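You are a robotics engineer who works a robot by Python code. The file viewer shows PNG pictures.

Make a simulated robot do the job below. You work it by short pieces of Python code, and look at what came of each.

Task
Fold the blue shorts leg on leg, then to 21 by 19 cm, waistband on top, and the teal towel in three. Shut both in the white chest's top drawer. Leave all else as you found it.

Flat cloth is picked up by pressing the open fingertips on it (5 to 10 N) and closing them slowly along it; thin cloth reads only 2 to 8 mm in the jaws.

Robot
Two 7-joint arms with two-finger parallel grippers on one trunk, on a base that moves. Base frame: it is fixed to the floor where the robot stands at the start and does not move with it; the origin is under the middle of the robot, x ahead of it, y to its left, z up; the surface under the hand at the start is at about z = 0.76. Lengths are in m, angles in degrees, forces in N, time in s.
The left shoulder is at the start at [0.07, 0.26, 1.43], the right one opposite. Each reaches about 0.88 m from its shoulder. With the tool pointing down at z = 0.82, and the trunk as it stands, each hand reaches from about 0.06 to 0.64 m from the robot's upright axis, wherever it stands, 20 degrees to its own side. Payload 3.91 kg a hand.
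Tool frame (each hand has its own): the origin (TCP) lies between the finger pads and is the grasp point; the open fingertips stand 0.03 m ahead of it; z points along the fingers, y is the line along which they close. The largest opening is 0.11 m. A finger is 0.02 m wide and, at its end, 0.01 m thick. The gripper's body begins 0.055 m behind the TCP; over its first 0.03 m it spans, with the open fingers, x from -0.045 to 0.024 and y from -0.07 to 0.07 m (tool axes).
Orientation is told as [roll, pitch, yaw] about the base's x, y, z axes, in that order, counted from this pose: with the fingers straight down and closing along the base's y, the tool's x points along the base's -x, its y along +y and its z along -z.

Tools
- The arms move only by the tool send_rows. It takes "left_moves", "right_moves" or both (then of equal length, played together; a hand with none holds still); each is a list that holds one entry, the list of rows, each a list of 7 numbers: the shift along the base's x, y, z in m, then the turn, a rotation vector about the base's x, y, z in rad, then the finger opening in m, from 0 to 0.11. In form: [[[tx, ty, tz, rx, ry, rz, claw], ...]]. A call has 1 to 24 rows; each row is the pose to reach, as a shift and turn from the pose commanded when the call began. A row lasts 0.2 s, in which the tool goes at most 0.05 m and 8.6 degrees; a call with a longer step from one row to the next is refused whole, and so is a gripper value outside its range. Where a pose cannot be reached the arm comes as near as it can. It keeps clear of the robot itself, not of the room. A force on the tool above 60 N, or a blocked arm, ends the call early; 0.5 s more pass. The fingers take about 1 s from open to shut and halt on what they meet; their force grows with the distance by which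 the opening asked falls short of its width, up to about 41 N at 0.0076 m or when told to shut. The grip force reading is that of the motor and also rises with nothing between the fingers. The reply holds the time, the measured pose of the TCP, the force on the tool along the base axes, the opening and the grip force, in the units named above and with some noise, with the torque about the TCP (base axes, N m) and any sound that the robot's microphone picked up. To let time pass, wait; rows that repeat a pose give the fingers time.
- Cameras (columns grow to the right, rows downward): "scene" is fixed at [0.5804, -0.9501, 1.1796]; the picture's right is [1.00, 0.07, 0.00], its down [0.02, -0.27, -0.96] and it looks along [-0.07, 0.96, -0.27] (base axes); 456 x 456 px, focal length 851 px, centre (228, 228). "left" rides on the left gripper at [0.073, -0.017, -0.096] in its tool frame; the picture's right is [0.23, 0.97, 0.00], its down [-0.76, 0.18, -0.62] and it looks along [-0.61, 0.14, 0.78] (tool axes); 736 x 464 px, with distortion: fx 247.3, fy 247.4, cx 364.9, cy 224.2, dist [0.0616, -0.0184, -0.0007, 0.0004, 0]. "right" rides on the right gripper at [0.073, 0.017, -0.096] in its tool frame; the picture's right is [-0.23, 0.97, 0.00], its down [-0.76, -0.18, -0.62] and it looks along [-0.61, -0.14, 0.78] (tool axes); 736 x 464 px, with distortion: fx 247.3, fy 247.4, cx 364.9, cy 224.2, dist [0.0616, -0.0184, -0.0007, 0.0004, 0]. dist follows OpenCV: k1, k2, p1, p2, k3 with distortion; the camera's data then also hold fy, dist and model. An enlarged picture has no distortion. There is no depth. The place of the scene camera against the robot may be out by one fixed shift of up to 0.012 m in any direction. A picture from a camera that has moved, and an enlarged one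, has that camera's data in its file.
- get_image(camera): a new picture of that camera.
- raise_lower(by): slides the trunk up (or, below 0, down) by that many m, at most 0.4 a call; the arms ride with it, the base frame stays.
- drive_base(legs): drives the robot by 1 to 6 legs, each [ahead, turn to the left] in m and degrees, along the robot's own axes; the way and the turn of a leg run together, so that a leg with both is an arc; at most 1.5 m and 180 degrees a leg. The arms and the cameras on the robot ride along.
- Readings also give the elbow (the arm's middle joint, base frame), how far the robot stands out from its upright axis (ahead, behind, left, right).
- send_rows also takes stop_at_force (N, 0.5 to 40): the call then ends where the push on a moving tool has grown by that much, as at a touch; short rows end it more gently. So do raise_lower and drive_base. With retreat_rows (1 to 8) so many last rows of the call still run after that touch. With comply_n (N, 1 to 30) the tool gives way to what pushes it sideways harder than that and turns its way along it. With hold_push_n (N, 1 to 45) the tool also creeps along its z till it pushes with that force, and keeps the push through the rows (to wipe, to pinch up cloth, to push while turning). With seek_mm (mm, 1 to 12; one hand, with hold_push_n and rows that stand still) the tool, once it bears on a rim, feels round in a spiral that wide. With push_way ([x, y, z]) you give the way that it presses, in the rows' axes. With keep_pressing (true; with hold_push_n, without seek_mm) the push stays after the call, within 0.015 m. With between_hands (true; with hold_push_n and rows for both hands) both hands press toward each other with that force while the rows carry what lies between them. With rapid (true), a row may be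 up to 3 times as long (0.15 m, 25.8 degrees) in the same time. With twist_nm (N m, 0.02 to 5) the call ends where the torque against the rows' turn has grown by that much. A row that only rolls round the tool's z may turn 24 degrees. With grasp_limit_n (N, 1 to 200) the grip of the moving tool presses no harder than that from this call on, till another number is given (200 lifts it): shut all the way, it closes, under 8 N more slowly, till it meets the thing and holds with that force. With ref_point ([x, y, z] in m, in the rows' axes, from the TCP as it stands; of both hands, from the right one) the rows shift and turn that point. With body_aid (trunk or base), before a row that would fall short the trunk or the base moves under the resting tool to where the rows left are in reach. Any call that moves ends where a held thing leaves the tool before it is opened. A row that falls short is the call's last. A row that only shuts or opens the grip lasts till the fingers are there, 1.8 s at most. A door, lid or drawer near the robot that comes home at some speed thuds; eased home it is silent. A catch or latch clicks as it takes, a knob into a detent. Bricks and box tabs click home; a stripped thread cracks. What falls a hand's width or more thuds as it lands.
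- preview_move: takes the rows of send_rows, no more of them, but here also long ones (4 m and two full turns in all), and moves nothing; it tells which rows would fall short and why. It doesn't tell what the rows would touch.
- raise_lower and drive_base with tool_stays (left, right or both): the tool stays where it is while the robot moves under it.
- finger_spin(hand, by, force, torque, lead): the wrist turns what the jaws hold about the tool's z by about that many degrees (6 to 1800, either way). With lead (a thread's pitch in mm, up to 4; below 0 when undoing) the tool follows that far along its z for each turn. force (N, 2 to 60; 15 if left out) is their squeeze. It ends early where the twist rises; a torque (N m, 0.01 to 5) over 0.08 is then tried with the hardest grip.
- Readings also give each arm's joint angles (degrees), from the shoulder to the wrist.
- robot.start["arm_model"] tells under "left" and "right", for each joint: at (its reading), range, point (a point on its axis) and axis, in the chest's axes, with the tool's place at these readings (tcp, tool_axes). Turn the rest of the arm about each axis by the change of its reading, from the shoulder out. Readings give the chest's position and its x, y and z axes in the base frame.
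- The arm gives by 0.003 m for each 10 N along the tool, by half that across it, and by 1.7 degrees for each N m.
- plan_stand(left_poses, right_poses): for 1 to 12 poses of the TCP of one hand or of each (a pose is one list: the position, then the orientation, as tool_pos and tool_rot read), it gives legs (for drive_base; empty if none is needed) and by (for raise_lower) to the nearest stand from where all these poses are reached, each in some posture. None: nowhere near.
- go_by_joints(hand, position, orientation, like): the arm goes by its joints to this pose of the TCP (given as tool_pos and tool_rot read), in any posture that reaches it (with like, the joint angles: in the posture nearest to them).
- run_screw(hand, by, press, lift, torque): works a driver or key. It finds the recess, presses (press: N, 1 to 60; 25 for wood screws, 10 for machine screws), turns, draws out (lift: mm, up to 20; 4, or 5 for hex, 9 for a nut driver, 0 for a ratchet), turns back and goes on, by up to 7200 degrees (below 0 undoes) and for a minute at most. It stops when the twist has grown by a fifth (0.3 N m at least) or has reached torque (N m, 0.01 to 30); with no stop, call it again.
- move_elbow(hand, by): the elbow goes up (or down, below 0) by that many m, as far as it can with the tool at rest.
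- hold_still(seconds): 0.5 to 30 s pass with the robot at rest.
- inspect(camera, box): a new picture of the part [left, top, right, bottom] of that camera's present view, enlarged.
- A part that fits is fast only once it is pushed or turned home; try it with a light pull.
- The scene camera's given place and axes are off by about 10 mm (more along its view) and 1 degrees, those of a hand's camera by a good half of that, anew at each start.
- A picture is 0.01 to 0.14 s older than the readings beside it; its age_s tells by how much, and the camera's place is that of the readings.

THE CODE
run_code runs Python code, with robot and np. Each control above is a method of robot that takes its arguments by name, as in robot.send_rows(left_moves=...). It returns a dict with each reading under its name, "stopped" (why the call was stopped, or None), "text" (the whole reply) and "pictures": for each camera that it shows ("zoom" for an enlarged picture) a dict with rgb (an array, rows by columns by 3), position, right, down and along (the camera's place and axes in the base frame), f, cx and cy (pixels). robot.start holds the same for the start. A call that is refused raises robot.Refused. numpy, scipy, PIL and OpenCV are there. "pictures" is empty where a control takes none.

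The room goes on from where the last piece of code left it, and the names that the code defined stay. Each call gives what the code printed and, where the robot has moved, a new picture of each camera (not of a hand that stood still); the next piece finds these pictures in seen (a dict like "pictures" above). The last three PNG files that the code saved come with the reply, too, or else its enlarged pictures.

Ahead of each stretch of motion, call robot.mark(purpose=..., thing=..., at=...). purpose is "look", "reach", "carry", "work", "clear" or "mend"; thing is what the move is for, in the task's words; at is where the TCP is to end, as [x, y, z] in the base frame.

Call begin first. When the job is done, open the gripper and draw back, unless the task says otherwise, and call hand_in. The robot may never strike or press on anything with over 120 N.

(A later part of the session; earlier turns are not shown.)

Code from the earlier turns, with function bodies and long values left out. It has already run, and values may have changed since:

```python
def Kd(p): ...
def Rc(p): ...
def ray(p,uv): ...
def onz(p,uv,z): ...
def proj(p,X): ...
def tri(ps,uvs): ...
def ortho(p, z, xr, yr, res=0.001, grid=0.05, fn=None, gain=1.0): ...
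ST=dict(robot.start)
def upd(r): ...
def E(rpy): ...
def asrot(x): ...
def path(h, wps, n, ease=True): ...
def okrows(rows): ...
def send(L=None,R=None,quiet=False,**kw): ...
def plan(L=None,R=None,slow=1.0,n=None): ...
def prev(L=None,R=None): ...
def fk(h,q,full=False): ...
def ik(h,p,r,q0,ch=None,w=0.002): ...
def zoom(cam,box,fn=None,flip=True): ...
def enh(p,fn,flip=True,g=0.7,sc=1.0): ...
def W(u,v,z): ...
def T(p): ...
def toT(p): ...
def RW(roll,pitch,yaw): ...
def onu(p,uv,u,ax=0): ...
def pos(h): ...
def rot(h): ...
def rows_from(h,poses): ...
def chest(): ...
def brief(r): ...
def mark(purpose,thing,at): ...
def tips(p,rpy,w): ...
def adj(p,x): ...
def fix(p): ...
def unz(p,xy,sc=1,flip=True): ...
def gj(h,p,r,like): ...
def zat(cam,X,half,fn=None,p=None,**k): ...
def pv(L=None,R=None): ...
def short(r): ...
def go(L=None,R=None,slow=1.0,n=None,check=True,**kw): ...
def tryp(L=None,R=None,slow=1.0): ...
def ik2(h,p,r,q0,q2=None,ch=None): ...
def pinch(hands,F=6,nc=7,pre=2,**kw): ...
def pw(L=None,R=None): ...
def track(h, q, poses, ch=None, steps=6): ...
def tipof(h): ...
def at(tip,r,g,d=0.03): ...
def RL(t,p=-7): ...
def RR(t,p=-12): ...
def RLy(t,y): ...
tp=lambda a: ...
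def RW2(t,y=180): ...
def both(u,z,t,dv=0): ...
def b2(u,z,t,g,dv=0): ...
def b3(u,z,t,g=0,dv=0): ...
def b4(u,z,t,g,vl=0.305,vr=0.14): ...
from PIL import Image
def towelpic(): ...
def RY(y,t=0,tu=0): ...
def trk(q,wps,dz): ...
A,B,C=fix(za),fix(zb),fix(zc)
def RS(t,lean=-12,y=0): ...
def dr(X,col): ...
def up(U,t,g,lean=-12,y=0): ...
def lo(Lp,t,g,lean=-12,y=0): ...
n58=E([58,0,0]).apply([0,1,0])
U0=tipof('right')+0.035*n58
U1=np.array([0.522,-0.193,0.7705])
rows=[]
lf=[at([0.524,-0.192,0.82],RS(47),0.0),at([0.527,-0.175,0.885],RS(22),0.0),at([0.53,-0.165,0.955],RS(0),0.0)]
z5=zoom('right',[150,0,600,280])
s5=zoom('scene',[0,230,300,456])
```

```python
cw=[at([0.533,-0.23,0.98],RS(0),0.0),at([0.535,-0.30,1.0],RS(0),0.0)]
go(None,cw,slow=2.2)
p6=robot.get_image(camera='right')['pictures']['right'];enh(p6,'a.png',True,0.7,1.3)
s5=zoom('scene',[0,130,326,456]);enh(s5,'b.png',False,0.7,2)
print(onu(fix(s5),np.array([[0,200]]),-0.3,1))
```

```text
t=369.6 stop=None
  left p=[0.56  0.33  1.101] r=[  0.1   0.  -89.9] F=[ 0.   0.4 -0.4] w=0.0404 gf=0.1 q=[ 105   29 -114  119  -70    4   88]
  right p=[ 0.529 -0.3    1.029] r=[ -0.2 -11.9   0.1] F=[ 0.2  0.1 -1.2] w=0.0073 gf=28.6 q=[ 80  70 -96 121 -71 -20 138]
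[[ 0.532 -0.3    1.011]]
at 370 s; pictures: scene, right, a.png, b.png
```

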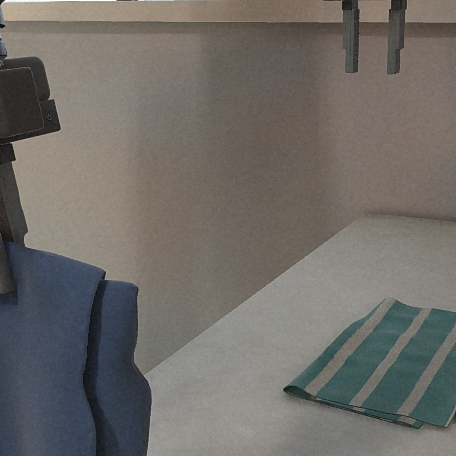

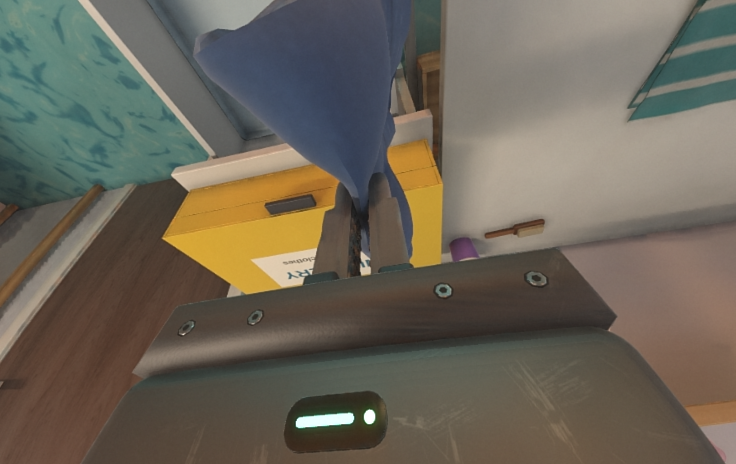

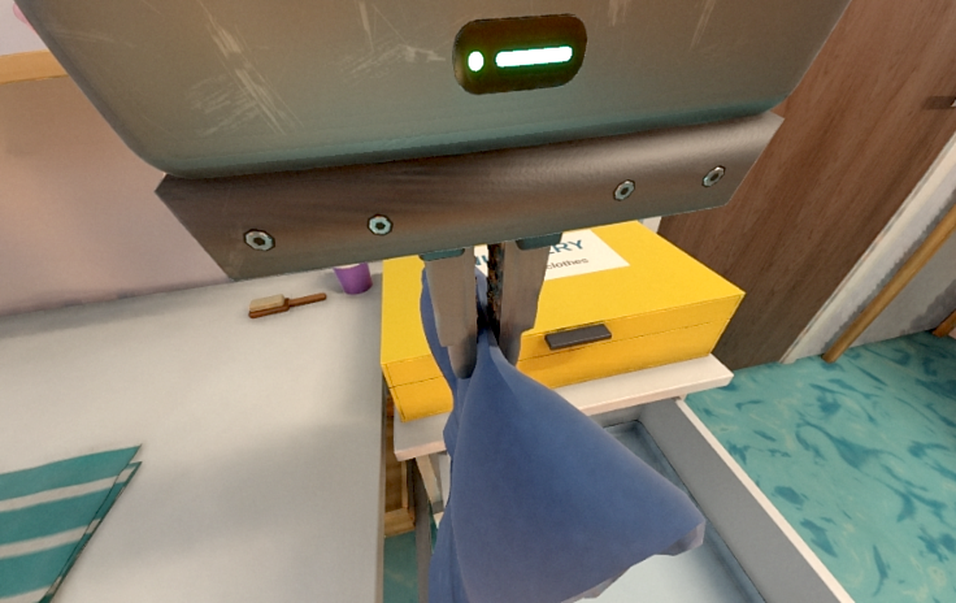

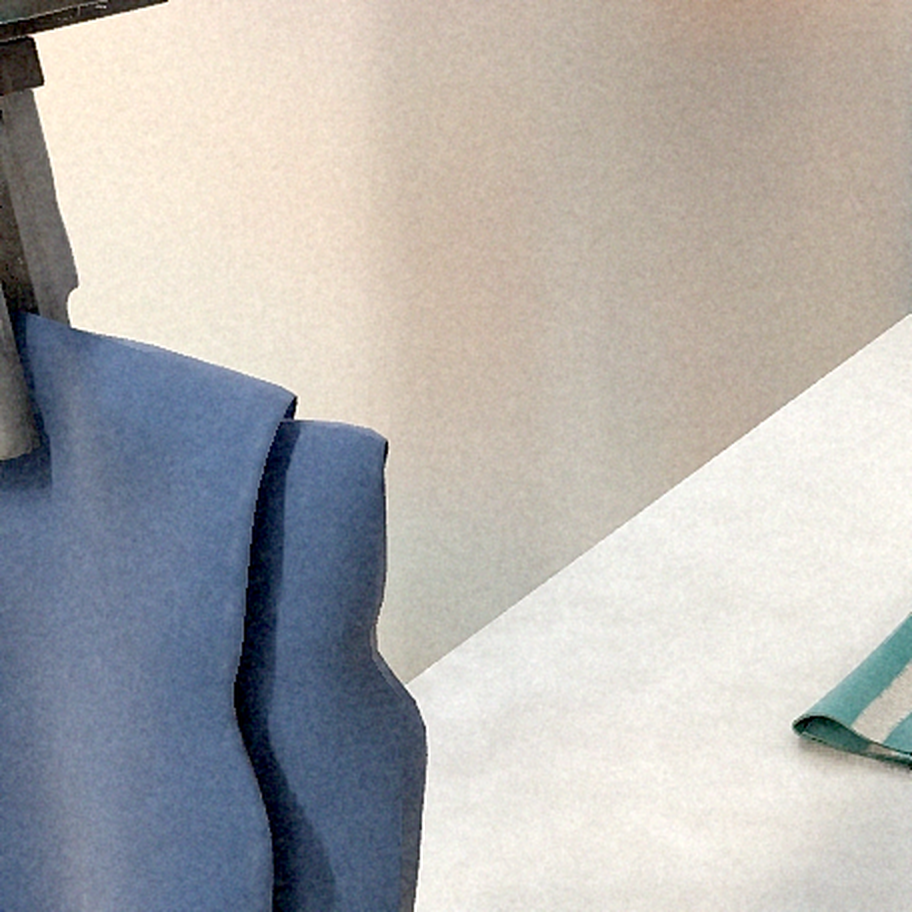

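```python
fe=onu(fix(s5),np.array([[427,740],[388,440]])/2,-0.285,1);print(fe)
f6=fix(p6);print('top front edge',onz(f6,[[432,114],[172,172]],0.744))
if fe[:,0].max()<0.642:
    brief(upd(robot.raise_lower(by=-0.25)))
    p7=robot.get_image(camera='right')['pictures']['right'];enh(p7,'a.png',True,0.7,1.3);print(tipof('right'))
```

```text
[[ 0.626 -0.285  0.945]
 [ 0.62  -0.285  1.011]]
top front edge [[ 0.644 -0.21   0.744]
 [ 0.64  -0.652  0.744]]
t=375.6 stop=None
  left p=[0.561 0.33  0.851] r=[  0.2   0.  -89.9] F=[ 0.6  0.2 -0.1] w=0.0404 gf=0.0 q=[ 105   29 -114  118  -70    4   88]
  right p=[ 0.529 -0.299  0.779] r=[ -0.3 -11.9   0.1] F=[-0.4  0.3 -1. ] w=0.0073 gf=29.0 q=[ 81  70 -97 121 -71 -20 139]
[ 0.535 -0.299  0.75 ]
at 376 s; pictures: scene, right, left, a.png
```

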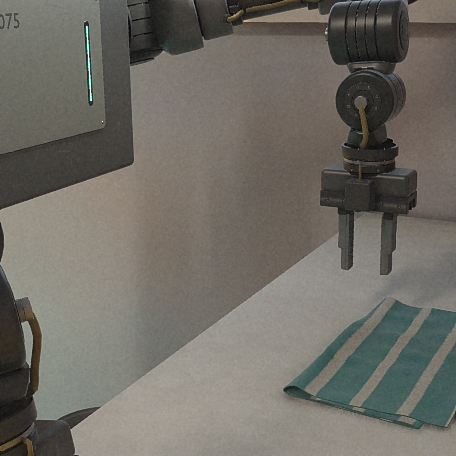

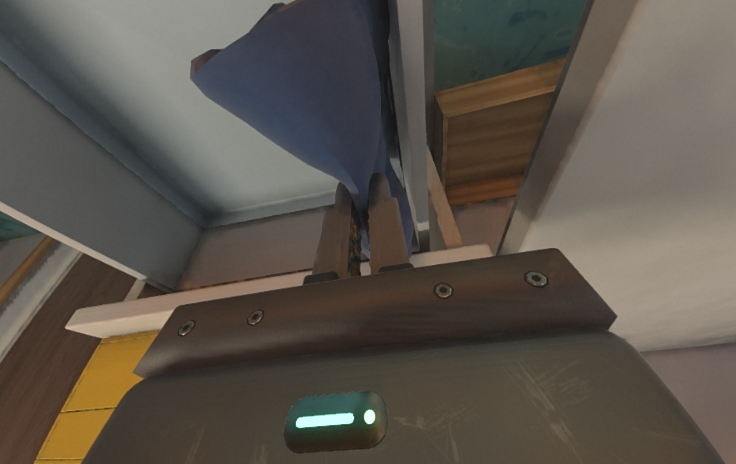

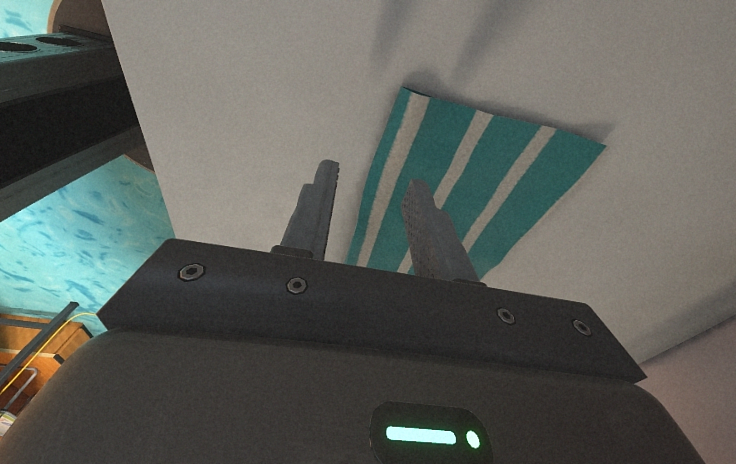

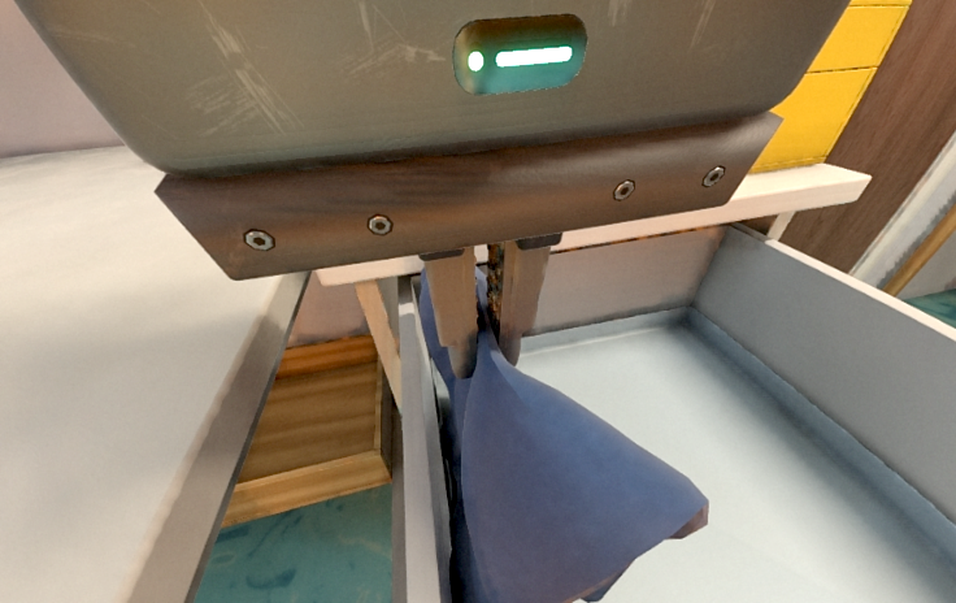

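```python
f7=fix(p7);print(f7['position'])
z7=zoom('right',[120,150,300,300]);enh(z7,'a.png',True,0.7,1.3);Z7=fix(z7)
z8=zoom('right',[230,0,480,160]);enh(z8,'b.png',True,0.5,1.3);Z8=fix(z8)
print(tri([f7,C],[[204,228],np.array([84,2])/1.3]))
print(onz(f7,[[398,0],[413,222],[425,0],[427,222]],0.685).round(3))
print(onz(f7,[[0,185],[148,277]],0.685).round(3))
```

```text
[ 0.439 -0.282  0.858]
(array([ 0.687, -0.588,  0.596]), [0.0005342016232141967, 0.0005342016232142485])
[[ 0.472 -0.264  0.685]
 [ 0.654 -0.269  0.685]
 [ 0.475 -0.251  0.685]
 [ 0.658 -0.255  0.685]]
[[ 0.513 -0.598  0.685]
 [ 0.67  -0.618  0.685]]
at 377 s; pictures: a.png, b.png
```

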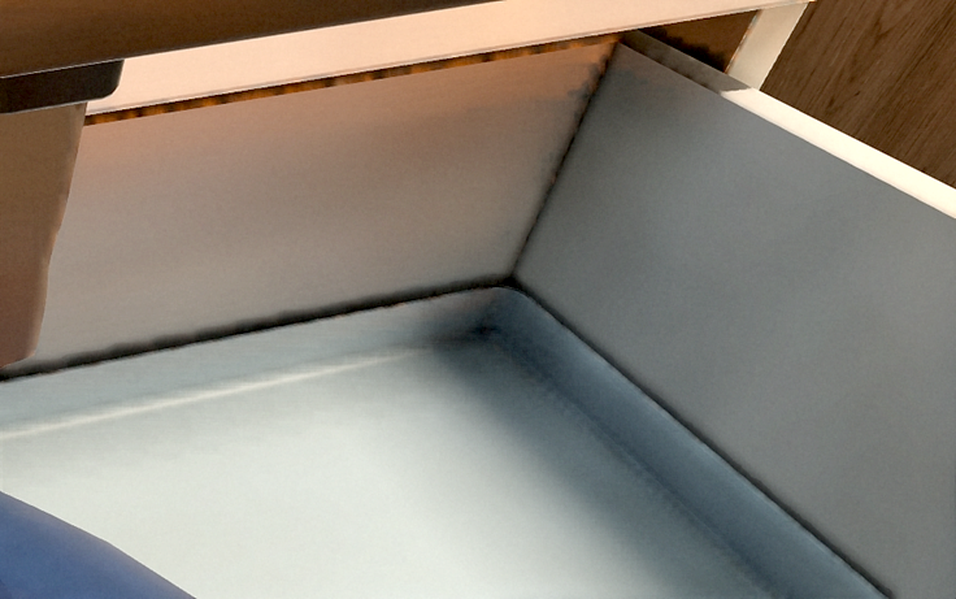

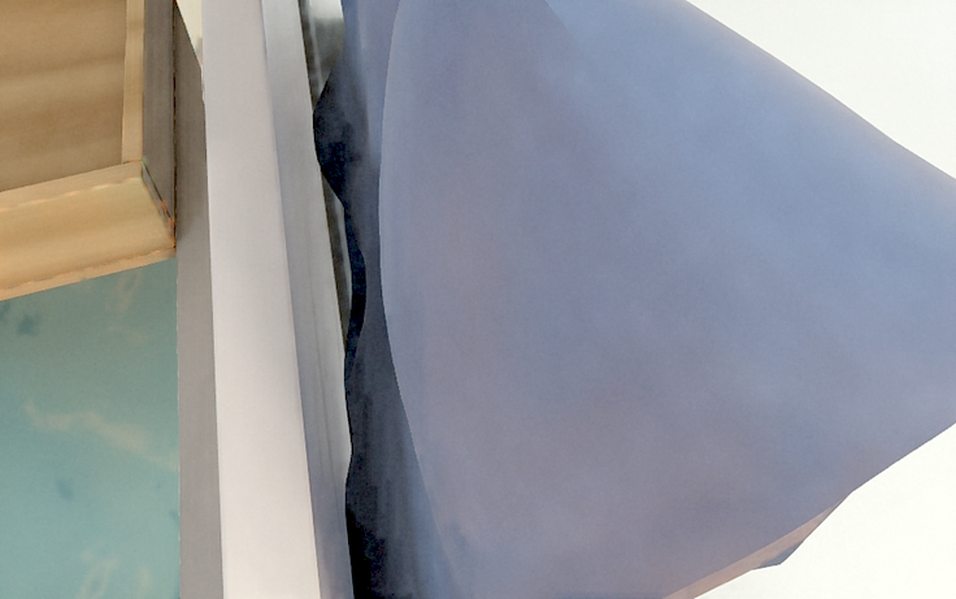

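```python
def line2(views,ax=0):
    # edge parallel to axis ax, seen at some pixel in each view
    k=[i for i in range(3) if i!=ax];Am=[];bm=[]
    for p,uv in views:
        for d in ray(p,np.array(uv,float)):
            d=d[k]/np.linalg.norm(d[k]);n=np.array([-d[1],d[0]]);Am.append(n);bm.append(n@np.array(p['position'])[k])
    x=np.linalg.lstsq(np.array(Am),np.array(bm),rcond=None)[0];return x.round(4),(np.array(Am)@x-bm).round(4)
u8=lambda xy:unz(z8,xy,1.3);u7=lambda xy:unz(z7,xy,1.3)
print('left inner rim',line2([(A,np.array([[474,456],[290,468]])/1.3),(Z8,u8([[263,0],[318,598]]))]))
print('left outer rim',line2([(A,np.array([[500,482],[300,492]])/1.3),(Z8,u8([[202,50],[222,598]]))]))
print('left liner rim',line2([(A,np.array([[390,293],[200,311]])/1.3),(Z8,u8([[300,0],[345,330]]))]))
zl=line2([(A,np.array([[390,293],[200,311]])/1.3),(Z8,u8([[300,0],[345,330]]))])[0][1]
print('back liner rim',line2([(C,np.array([[110,70],[290,410]])/1.3),(Z7,u7([[10,378],[470,290]]))],1))
print('back liner floor',line2([(C,np.array([[150,75],[295,380]])/1.3),(Z7,u7([[10,437],[400,353]]))],1))
for zf in(0.571,0.585,0.596): print(zf,'right liner rim',onz(Z7,u7([[560,322],[890,597]]),zf).round(3))
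for zf in(0.685,0.695,0.705): print(zf,'right wall rim',onz(Z7,u7([[720,90],[950,215]]),zf).round(3))
```

```text
left inner rim (array([-0.267,  0.701]), array([ 0., -0.,  0., -0.]))
left outer rim (array([-0.255,  0.701]), array([-0.,  0.,  0., -0.]))
left liner rim (array([-0.269,  0.6  ]), array([-0.,  0.,  0., -0.]))
back liner rim (array([0.689, 0.597]), array([-0.002,  0.002, -0.   ,  0.   ]))
back liner floor (array([0.684, 0.573]), array([ 0.001, -0.001,  0.001, -0.001]))
0.571 right liner rim [[ 0.685 -0.622  0.571]
 [ 0.548 -0.624  0.571]]
0.585 right liner rim [[ 0.673 -0.605  0.585]
 [ 0.542 -0.607  0.585]]
0.596 right liner rim [[ 0.664 -0.592  0.596]
 [ 0.538 -0.594  0.596]]
0.685 right wall rim [[ 0.673 -0.621  0.685]
 [ 0.597 -0.62   0.685]]
0.695 right wall rim [[ 0.66  -0.602  0.695]
 [ 0.588 -0.6    0.695]]
0.705 right wall rim [[ 0.646 -0.582  0.705]
 [ 0.579 -0.581  0.705]]
at 377 s; pictures: none, as the robot has not moved
```

```python
lw=[at([0.538,-0.312,0.729],RS(3),0.0),at([0.55,-0.339,0.702],RS(8),0.0),at([0.572,-0.375,0.667],RS(15),0.0)]
lw2=[at([0.58,-0.412,0.627],RS(23),0.0),at([0.58,-0.447,0.59],RS(30),0.0)]
print(pw(None,lw+lw2))
go(None,lw,slow=2.5)
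p8=robot.get_image(camera='right')['pictures']['right'];enh(p8,'a.png',True,0.6,1.4)
```

```text
ok
t=378.7 stop=None
  left p=[0.561 0.33  0.851] r=[  0.1   0.  -89.9] F=[0.5 0.3 0.1] w=0.0404 gf=0.1 q=[ 105   29 -114  118  -70    4   88]
  right p=[ 0.565 -0.383  0.695] r=[ 15.3 -11.7  -2.9] F=[-0.7 -0.4 -0.5] w=0.0073 gf=28.8 q=[ 68  72 -97  90 -46   4 107]
at 379 s; pictures: scene, right, a.png
```

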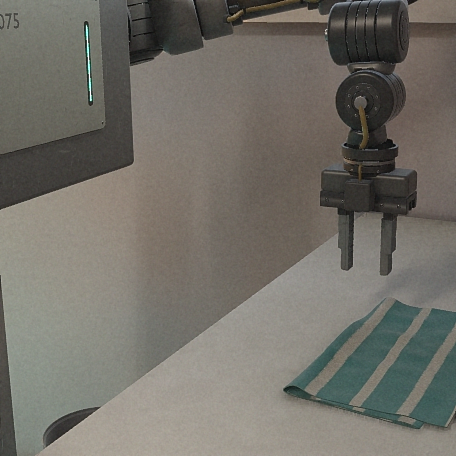

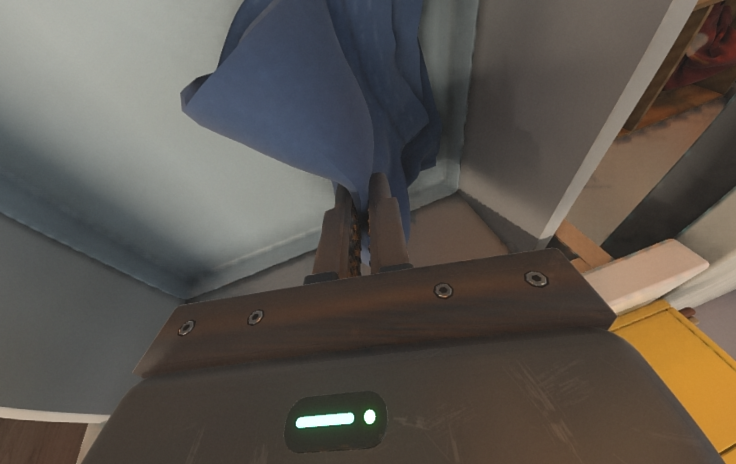

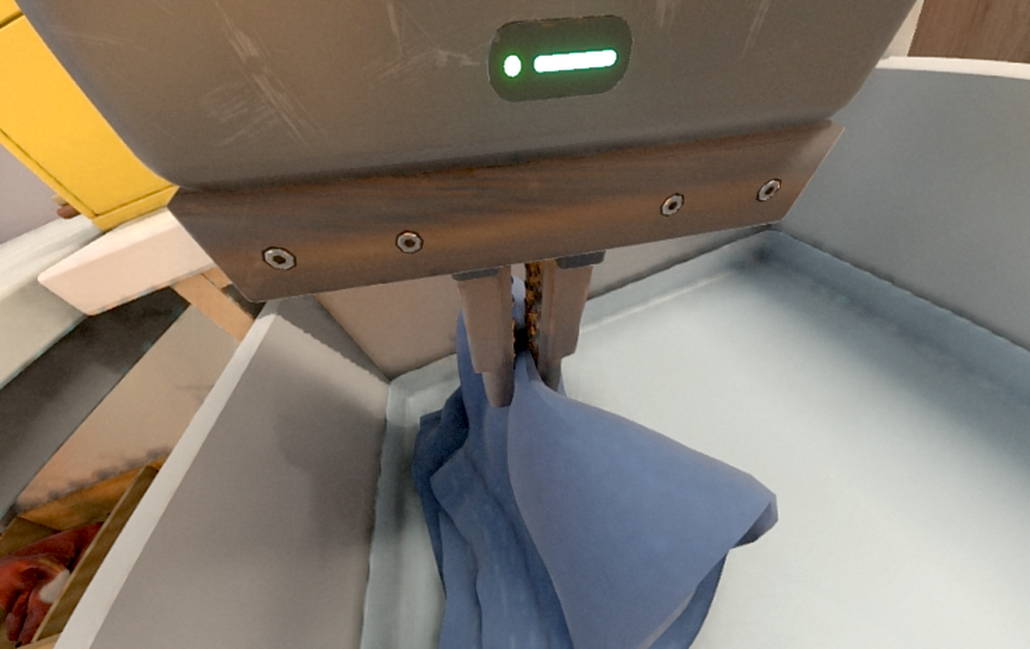

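```python
f8=fix(p8);ortho(f8,0.575,(0.42,0.72),(-0.62,-0.24),0.0005,0.02,'b.png',1.7)
print('back-left liner corner',tri([f8,B],[[458,189],np.array([408,304])/1.3]))
print('back-right liner corner',tri([f8,f7],[[186,301],[204,229]]))
print('floor corner R',tri([f8,Z7],[[194,284],u7([487,330])]))
```

```text
back-left liner corner (array([ 0.691, -0.265,  0.591]), [0.0006394976030760215, 0.0006394976030759413])
back-right liner corner (array([ 0.681, -0.58 ,  0.604]), [0.0002816979774725681, 0.00028169797747267954])
floor corner R (array([ 0.661, -0.555,  0.604]), [0.0007887495013737007, 0.000788749501373797])
at 379 s; pictures: b.png
```

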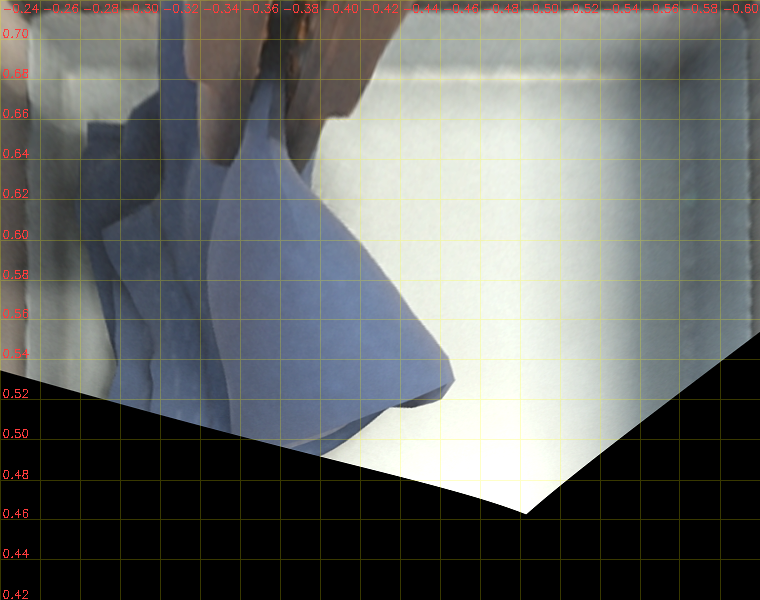

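```python
lw2=[at([0.58,-0.412,0.63],RS(21),0.0),at([0.582,-0.447,0.595],RS(26),0.0)]
go(None,lw2,slow=3)
p9=robot.get_image(camera='right')['pictures']['right'];enh(p9,'a.png',True,0.6,1.4)
f9=fix(p9);ortho(f9,0.58,(0.42,0.72),(-0.62,-0.24),0.0005,0.02,'b.png',1.7)
```

```text
t=382.0 stop=None
  left p=[0.561 0.33  0.85 ] r=[  0.2   0.  -89.9] F=[0.5 0.4 0. ] w=0.0404 gf=0.0 q=[ 105   29 -114  118  -70    4   88]
  right p=[ 0.576 -0.459  0.623] r=[ 26.8 -10.8  -5.3] F=[-0.7  0.6  1.9] w=0.0073 gf=28.8 q=[  58   61 -100   50  -38   38   93]
at 382 s; pictures: scene, right, a.png, b.png
```

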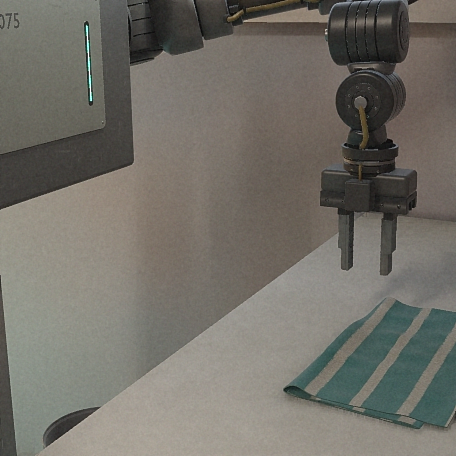

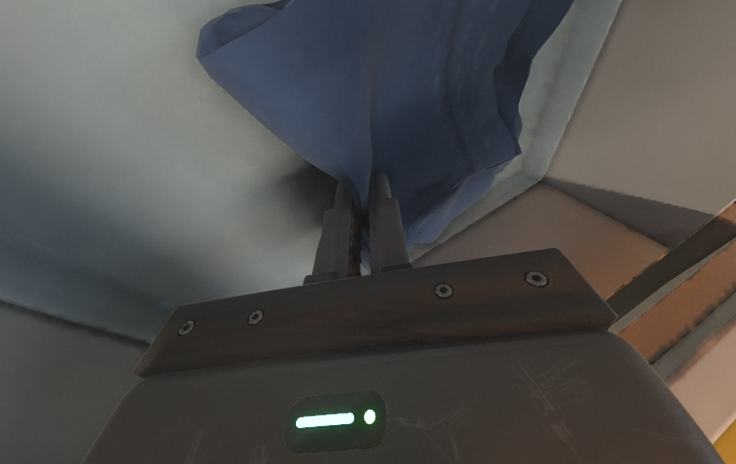

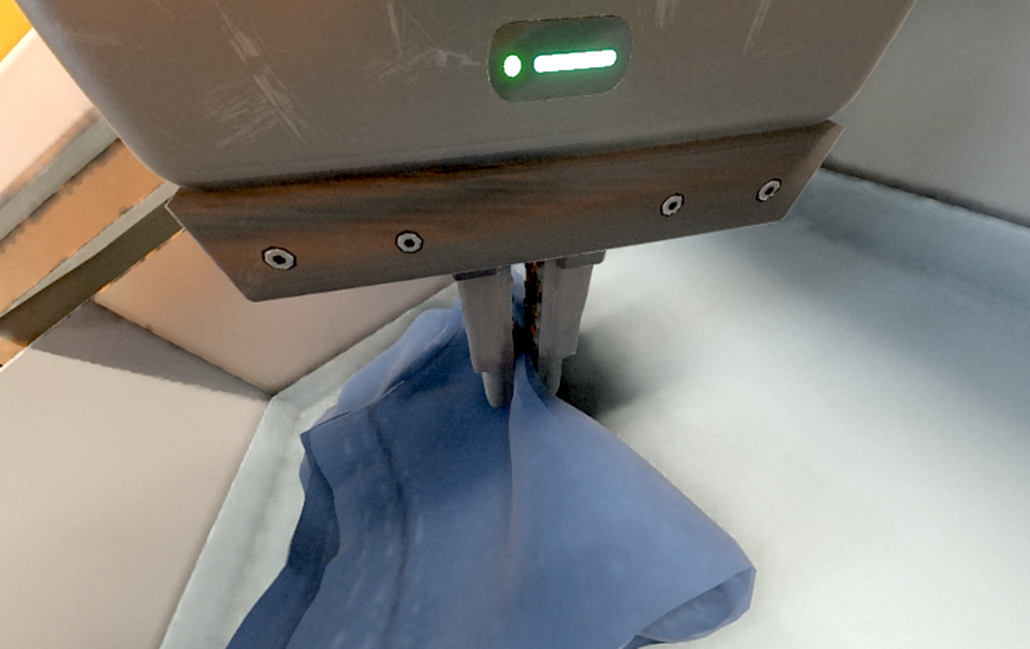

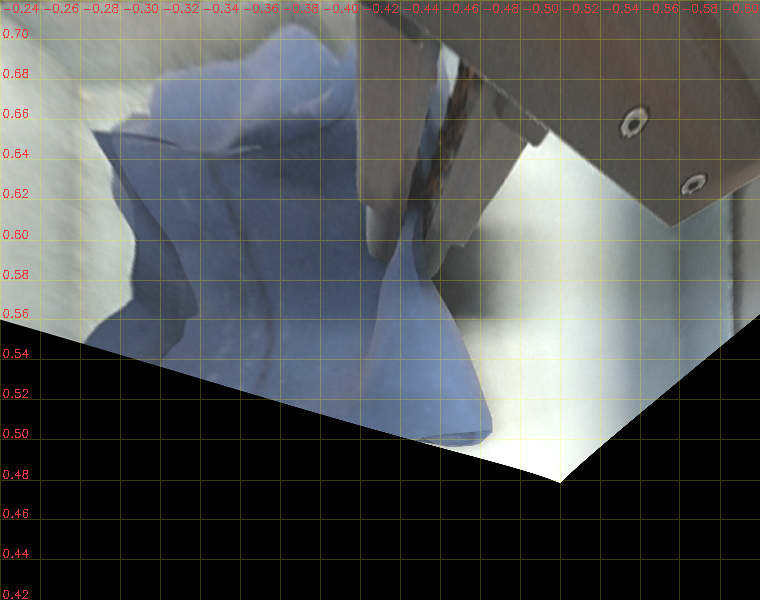

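```python
mark('clear',"blue shorts",at([0.56,-0.47,0.70],RS(0),0.04)[0])
send(None,[at([0.582,-0.449,0.600],RS(26),0.016),at([0.582,-0.452,0.605],RS(26),0.028)])
go(None,[at([0.582,-0.475,0.612],RS(18),0.03),at([0.58,-0.492,0.63],RS(6),0.03),at([0.565,-0.47,0.70],RS(0),0.04)],slow=2.2)
p10=robot.get_image(camera='right')['pictures']['right'];enh(p10,'a.png',True,0.6,1.4)
f10=fix(p10);ortho(f10,0.595,(0.42,0.72),(-0.62,-0.24),0.0005,0.02,'b.png',1.7)
```

```text
t=382.8 stop=None
  left p=[0.561 0.33  0.85 ] r=[  0.1   0.  -89.9] F=[0.3 0.2 0. ] w=0.0404 gf=0.1 q=[ 105   29 -114  118  -70    4   88]
  right p=[ 0.576 -0.465  0.63 ] r=[ 26.5 -10.3  -5.6] F=[-0.6 -0.2 -0.6] w=0.0278 gf=0.1 q=[  59   62 -101   50  -39   38   92]
t=385.2 stop=None
  left p=[0.561 0.33  0.85 ] r=[  0.1   0.  -89.9] F=[0.2 0.5 0.2] w=0.0404 gf=0.2 q=[ 105   29 -114  118  -70    4   88]
  right p=[ 0.559 -0.471  0.73 ] r=[ -0.2 -12.3   0.3] F=[-0.1  0.4  0.2] w=0.0406 gf=0.0 q=[  76   76 -100   88  -54   -5  101]
at 385 s; pictures: scene, right, a.png, b.png
```

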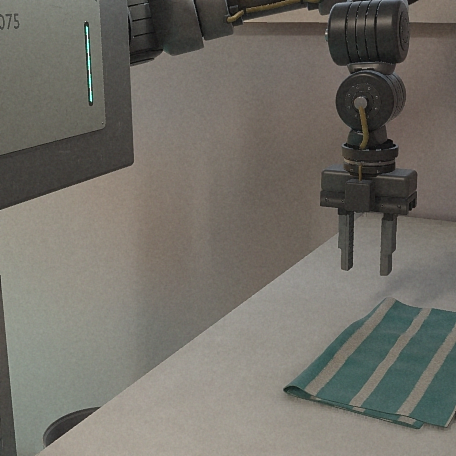

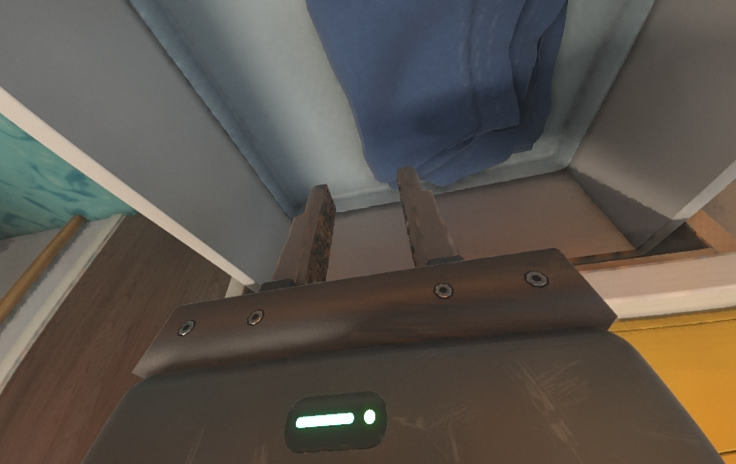

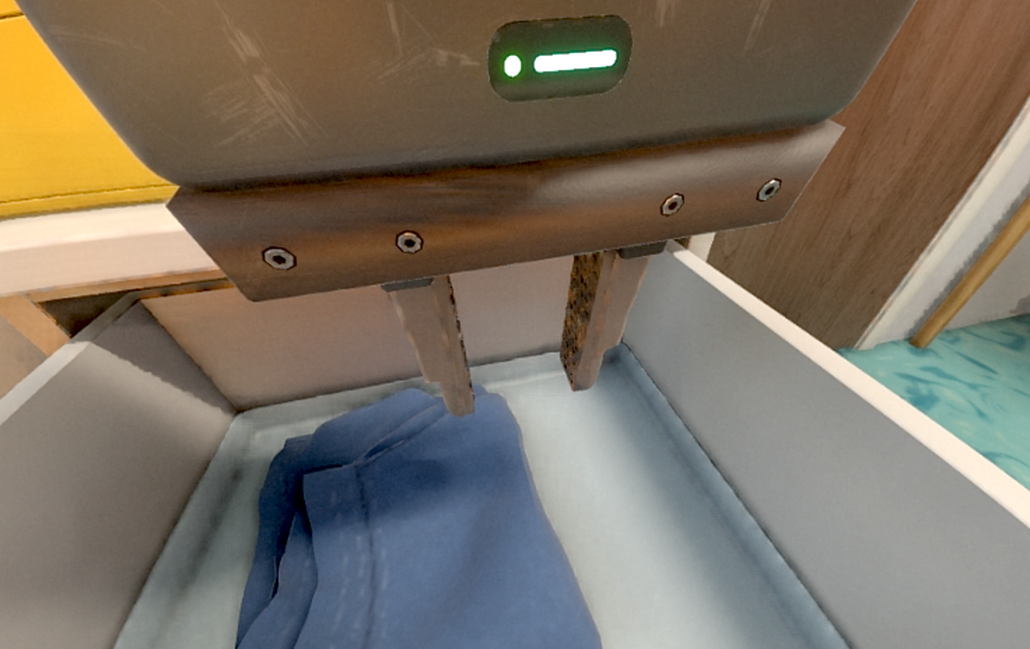

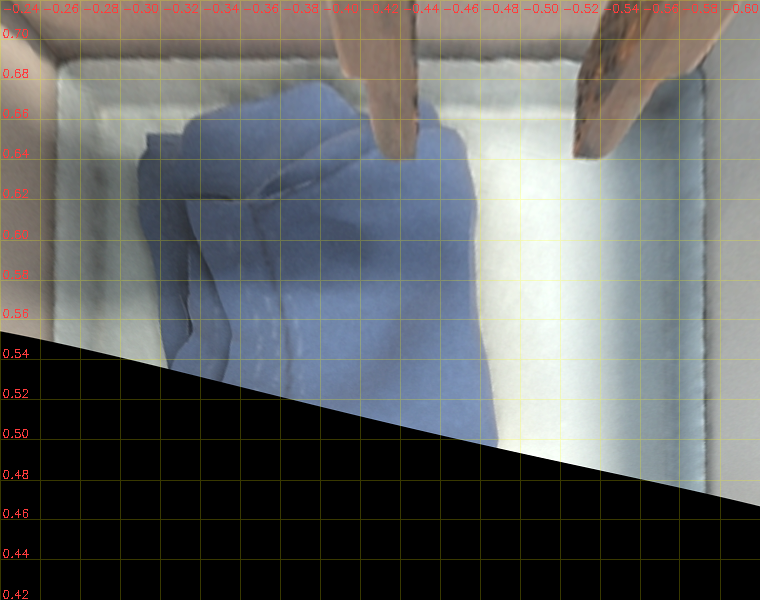

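```python
S1=[at([0.47,-0.42,0.80],RY(20,0,0),0.06)]
S2=[at([0.53,-0.2,0.85],RY(60,0,0),0.08),at([0.63,0.08,0.83],RR(0,0),0.09),at([0.635,0.11,0.767],RR(0,0),0.09),at([0.50,-0.185,0.767],RR(0,0),0.09)]
S3=[at([0.50,-0.20,0.81],RY(135,25,0),0.07),up([0.50,-0.19,0.77],58,0.06,0,180)]
S4=[at([0.49,-0.19,0.87],RW2(30),0),at([0.47,-0.22,0.98],RW2(0),0),at([0.44,-0.30,1.0],RW2(0),0),at([0.425,-0.30,0.86],RW2(0),0),at([0.425,-0.40,0.72],RW2(0),0),at([0.425,-0.51,0.60],RW2(0),0),at([0.425,-0.545,0.60],RW2(-20),0)]
print(pv(None,S1+S2+S3+S4))
c_,A_=chest();print(c_)
q=trk(ST['right_joint angles'],S1+S2+S3+S4,0)
```

```text
right hand would fall short: row 14 (row 14: joint 7 at its end (1 is at the shoulder); short by 0.006 m and 92.0 degrees; another posture of the arm reaches the last pose; with body_aid the robot looks for a place from which the rows are in reach)
[0.104 0.126 1.119]
   [ 0.47 -0.42  0.8 ] (array([  98.,   83., -104.,  111.,  -84.,   -1.,   99.]), 0.0, array([ 0.25, -0.51,  1.12]))
   [ 0.53 -0.2   0.85] (array([ 103.,   52., -103.,  126.,  -83.,    5.,  104.]), 0.0, array([ 0.43, -0.41,  1.17]))
   [0.63 0.08 0.83] (array([  99.,    5., -104.,   88.,  -77.,    9.,   83.]), 0.0, array([ 0.55, -0.14,  1.17]))
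   [0.64 0.11 0.77] (array([  93.,   -0., -108.,   80.,  -73.,    6.,   80.]), 0.0, array([ 0.55, -0.1 ,  1.13]))
   [ 0.5  -0.18  0.77] (array([  96.,   49., -112.,  129.,  -73.,   -8.,   78.]), 0.0, array([ 0.44, -0.4 ,  1.13]))
   [ 0.5  -0.2   0.81] (array([  97.,   71., -108.,  124.,  -59.,   11.,    9.]), 0.0, array([ 0.33, -0.48,  1.13]))
   [ 0.5  -0.21  0.74] (array([  76.,   74., -116.,  100.,  -24.,   42.,  -57.]), 0.0, array([ 0.3 , -0.49,  1.07]))
   [ 0.49 -0.19  0.87] (array([ 105.,   75., -105.,  128.,  -61.,   19.,  -32.]), 0.0, array([ 0.3 , -0.49,  1.14]))
   [ 0.47 -0.22  0.98] (array([ 134.,   56., -111.,  138.,  -84.,   28.,  -11.]), 0.0, array([ 0.35, -0.43,  1.27]))
   [ 0.44 -0.3   1.  ] (array([ 162.,   63., -140.,  135.,  -84.,   31.,  -29.]), 0.0, array([ 0.26, -0.46,  1.29]))
   [ 0.42 -0.3   0.86] (array([ 142.,   69., -146.,  141.,  -73.,    5.,  -26.]), 0.0, array([ 0.29, -0.48,  1.22]))
   [ 0.42 -0.4   0.72] (array([ 118.,   82., -147.,  117.,  -62.,  -10.,  -59.]), 0.0, array([ 0.25, -0.51,  1.13]))
   [ 0.42 -0.51  0.6 ] (array([  89.,   74., -147.,   86.,  -32.,    3.,  -76.]), 0.0, array([ 0.29, -0.49,  1.09]))
   [ 0.42 -0.55  0.6 ] (array([  87.,   70., -147.,   91.,  -37.,  -20.,  -69.]), 0.0, array([ 0.32, -0.48,  1.09]))
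at 385 s; pictures: scene
```

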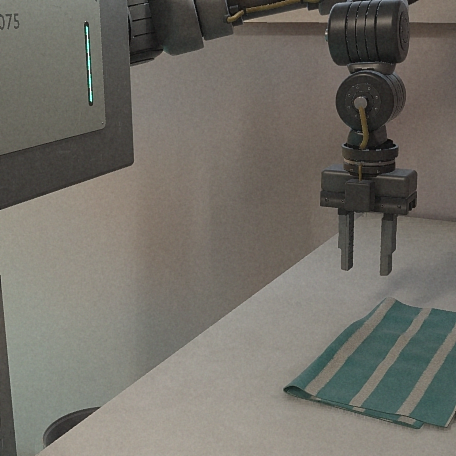

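```python
mark('clear',"blue shorts",[0.47,-0.41,0.83])
go(None,[at([0.52,-0.445,0.765],RY(5,0,-8),0.05),at([0.47,-0.41,0.80],RY(10,0,-6),0.06)],slow=1.5)
p11=robot.get_image(camera='right')['pictures']['right'];enh(p11,'a.png',True,0.6,1.4)
f11=fix(p11);ortho(f11,0.585,(0.40,0.72),(-0.62,-0.24),0.0005,0.02,'b.png',1.7);print(f11['position'],f10['position'])
```

```text
t=386.7 stop=None
  left p=[0.561 0.33  0.85 ] r=[  0.1   0.  -89.9] F=[0.1 0.5 0. ] w=0.0404 gf=0.0 q=[ 105   29 -114  118  -70    4   88]
  right p=[ 0.467 -0.41   0.83 ] r=[-1.1 -5.9  9.8] F=[0.  0.4 0.2] w=0.0597 gf=0.1 q=[ 87  87 -92 118 -80  -6 111]
[ 0.384 -0.406  0.918] [ 0.468 -0.454  0.808]
at 387 s; pictures: scene, right, a.png, b.png
```

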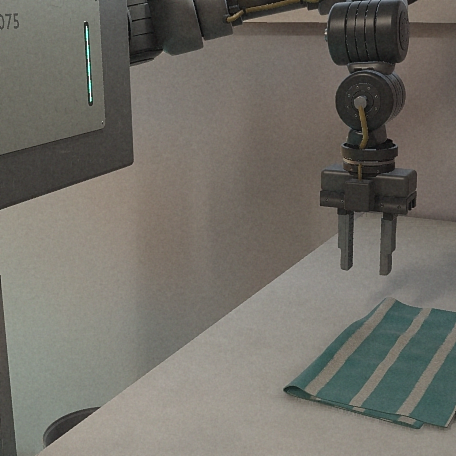

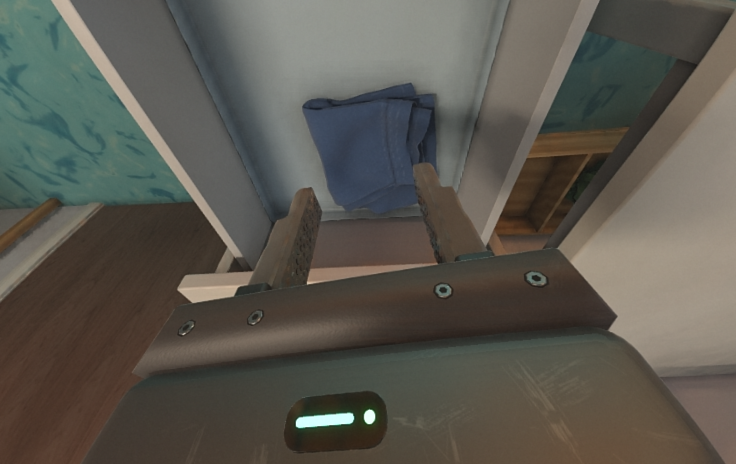

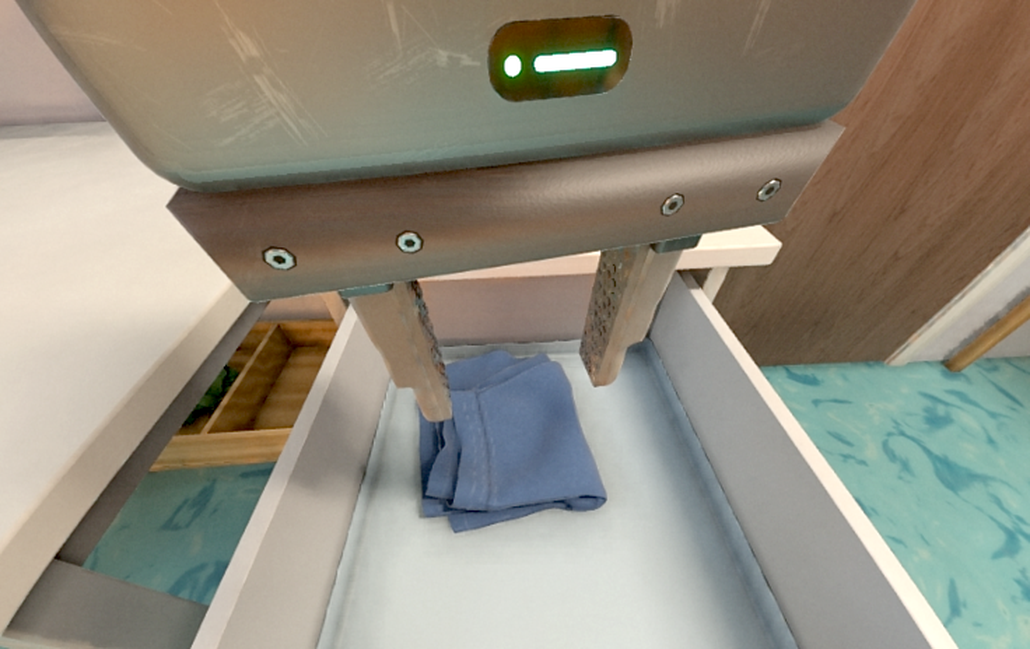

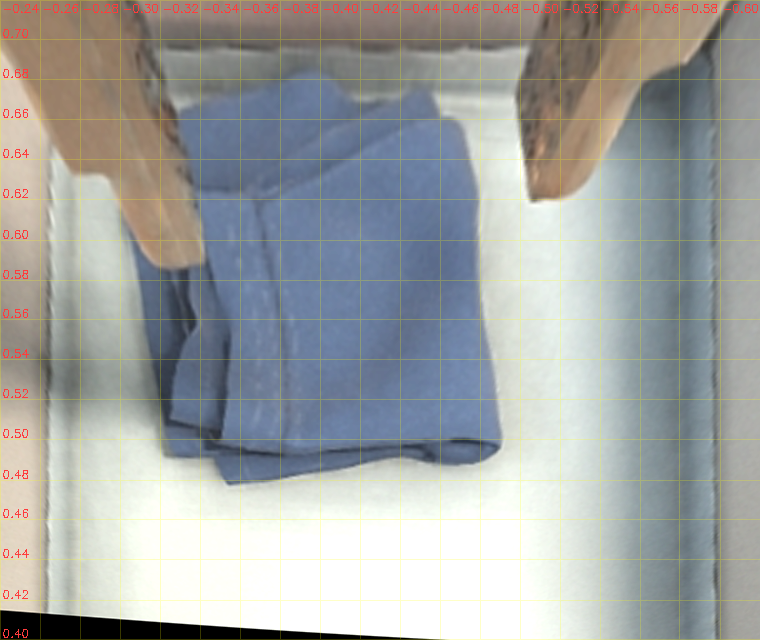

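```python
z11=zoom('right',[285,70,465,225]);enh(z11,'a.png',True,0.6,1.5);Z11=fix(z11)
ortho(Z11,0.59,(0.46,0.70),(-0.52,-0.28),0.0003,0.02,'b.png',1.9)
enh({'rgb':np.ascontiguousarray(p10['rgb'][0:210,290:590])},'c.png',True,0.6,3.5)
```

```text
at 387 s; pictures: a.png, b.png, c.png
```

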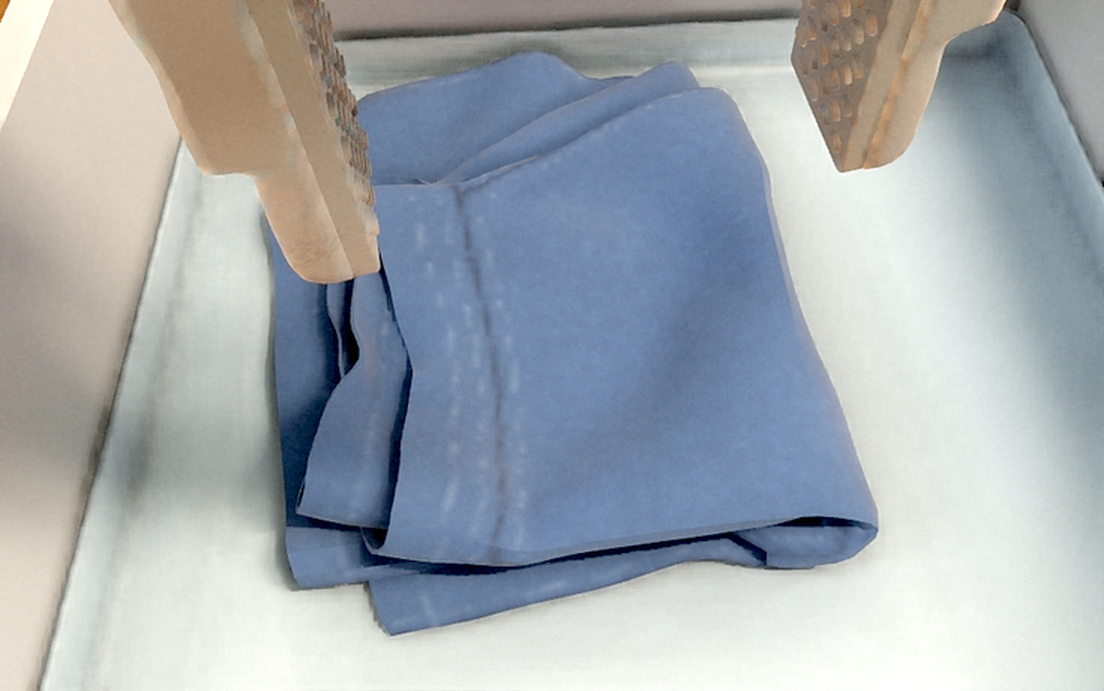

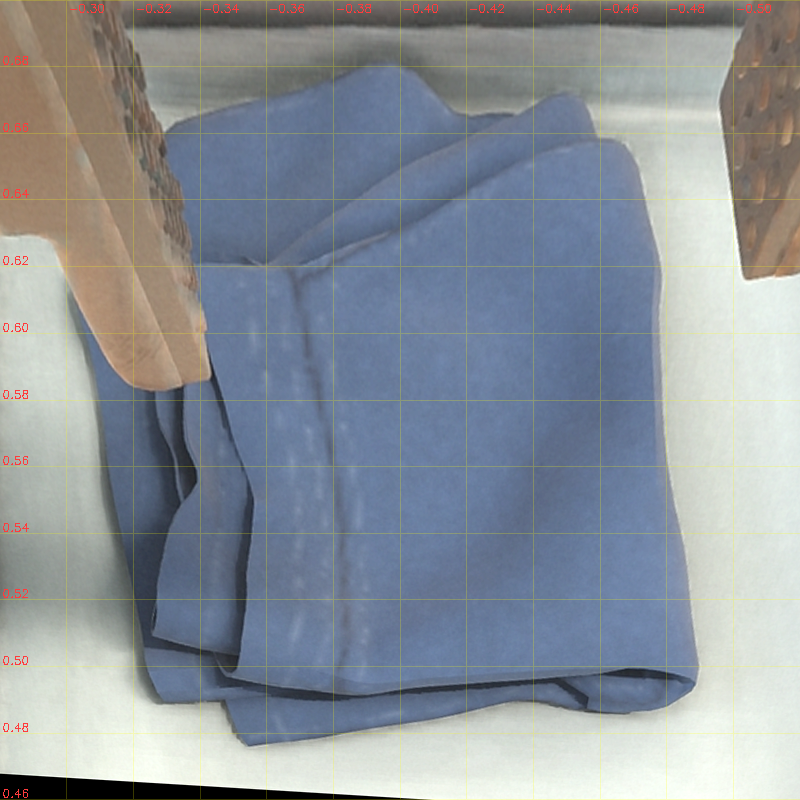

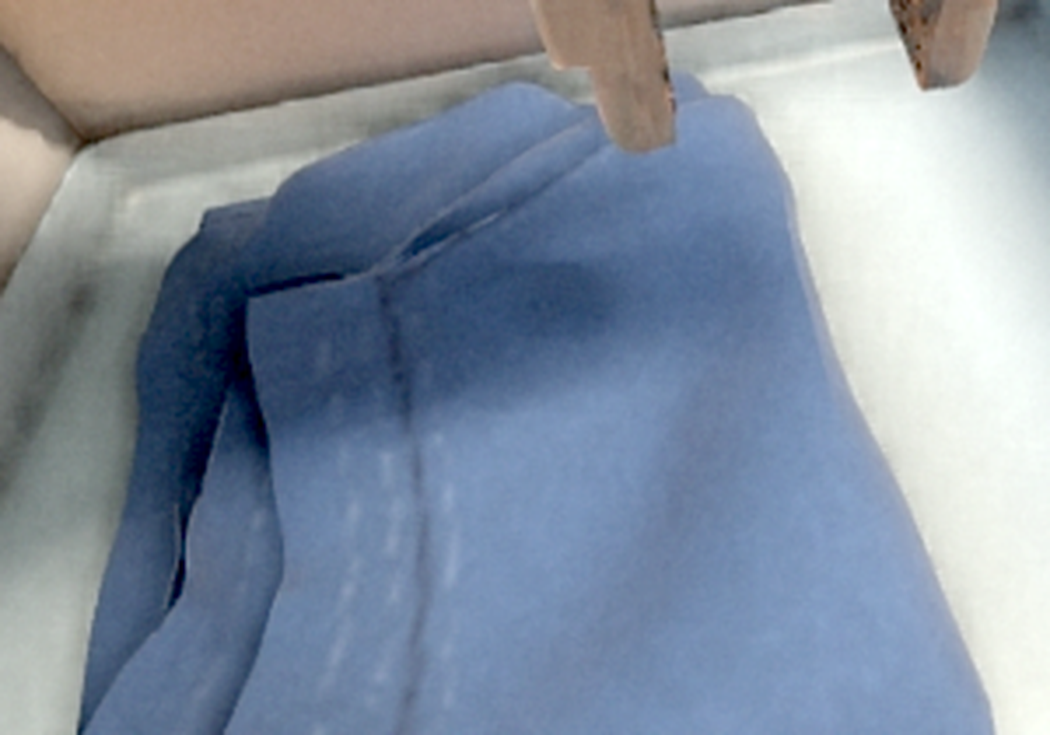

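```python
c10=lambda xy:np.array([290+(1050-xy[0])/3.5-0.5,(735-xy[1])/3.5-0.5])
a11=lambda xy:unz(z11,xy,1.5)
for n,p,q in[('seam far end',(378,278),(457,186)),('crotch tip',(520,83),(535,53)),('far fold corner',(735,97),(722,90)),('inner far corner',(683,72),(672,62))]:
    X,e=tri([f10,Z11],[c10(p),a11(q)]);print(n,X.round(3),np.round(e,4))
print('hem line',line2([(f10,[c10((132,450)),c10((118,580))]),(Z11,[a11((273,300)),a11((275,380))])]))
# overlay the two views on several planes
ims=[]
for z in(0.572,0.585,0.598):
    a=ortho(f10,z,(0.50,0.71),(-0.51,-0.25),0.0007,0,None,1.8);b=ortho(f11,z,(0.50,0.71),(-0.51,-0.25),0.0007,0,None,1.8)
    ims.append(np.dstack([a[...,0],b[...,0],b[...,0]]))
Image.fromarray(np.hstack(ims)).save('a.png')
```

```text
seam far end [ 0.608 -0.37   0.606] [0.001 0.001]
crotch tip [ 0.689 -0.397  0.582] [0.002 0.002]
far fold corner [ 0.663 -0.469  0.584] [0.001 0.001]
inner far corner [ 0.689 -0.453  0.572] [0.001 0.001]
hem line (array([-0.309,  0.578]), array([-0.003,  0.003, -0.002,  0.002]))
at 387 s; pictures: a.png
```

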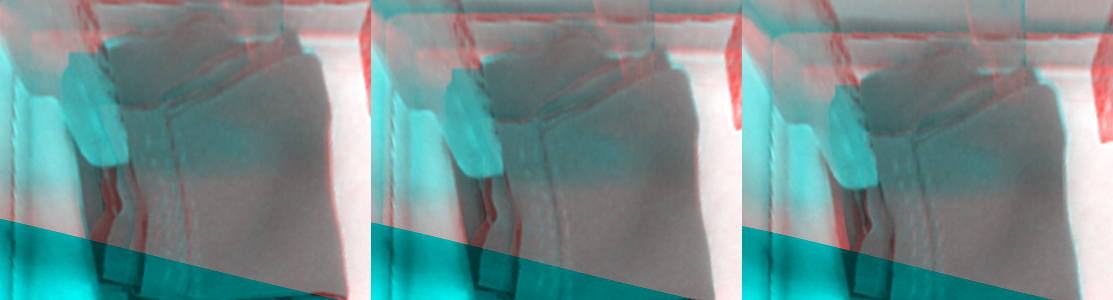

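```python
wp=[at([0.53,-0.22,0.84],RY(50,0,-3),0.07),at([0.61,0.04,0.825],RR(0,0),0.08),at([0.63,0.118,0.80],RR(0,0),0.08)]
mark('reach',"teal towel",[0.63,0.118,0.796])
go(None,wp,slow=1.15)
pr=robot.get_image(camera='right')['pictures']['right']
ortho(fix(pr),0.765,(0.52,0.76),(0.03,0.25),0.0004,0.02,'a.png',1.4)
```

```text
t=390.4 stop=None
  left p=[0.561 0.33  0.85 ] r=[  0.2   0.  -89.9] F=[ 0.4  0.4 -0.3] w=0.0404 gf=0.1 q=[ 105   29 -114  118  -70    4   88]
  right p=[0.629 0.118 0.83 ] r=[ 0.   0.1 89.9] F=[-0.1  0.4  0.3] w=0.0807 gf=0.1 q=[ 100   -2 -113   83  -68   12   86]
at 390 s; pictures: scene, right, a.png
```

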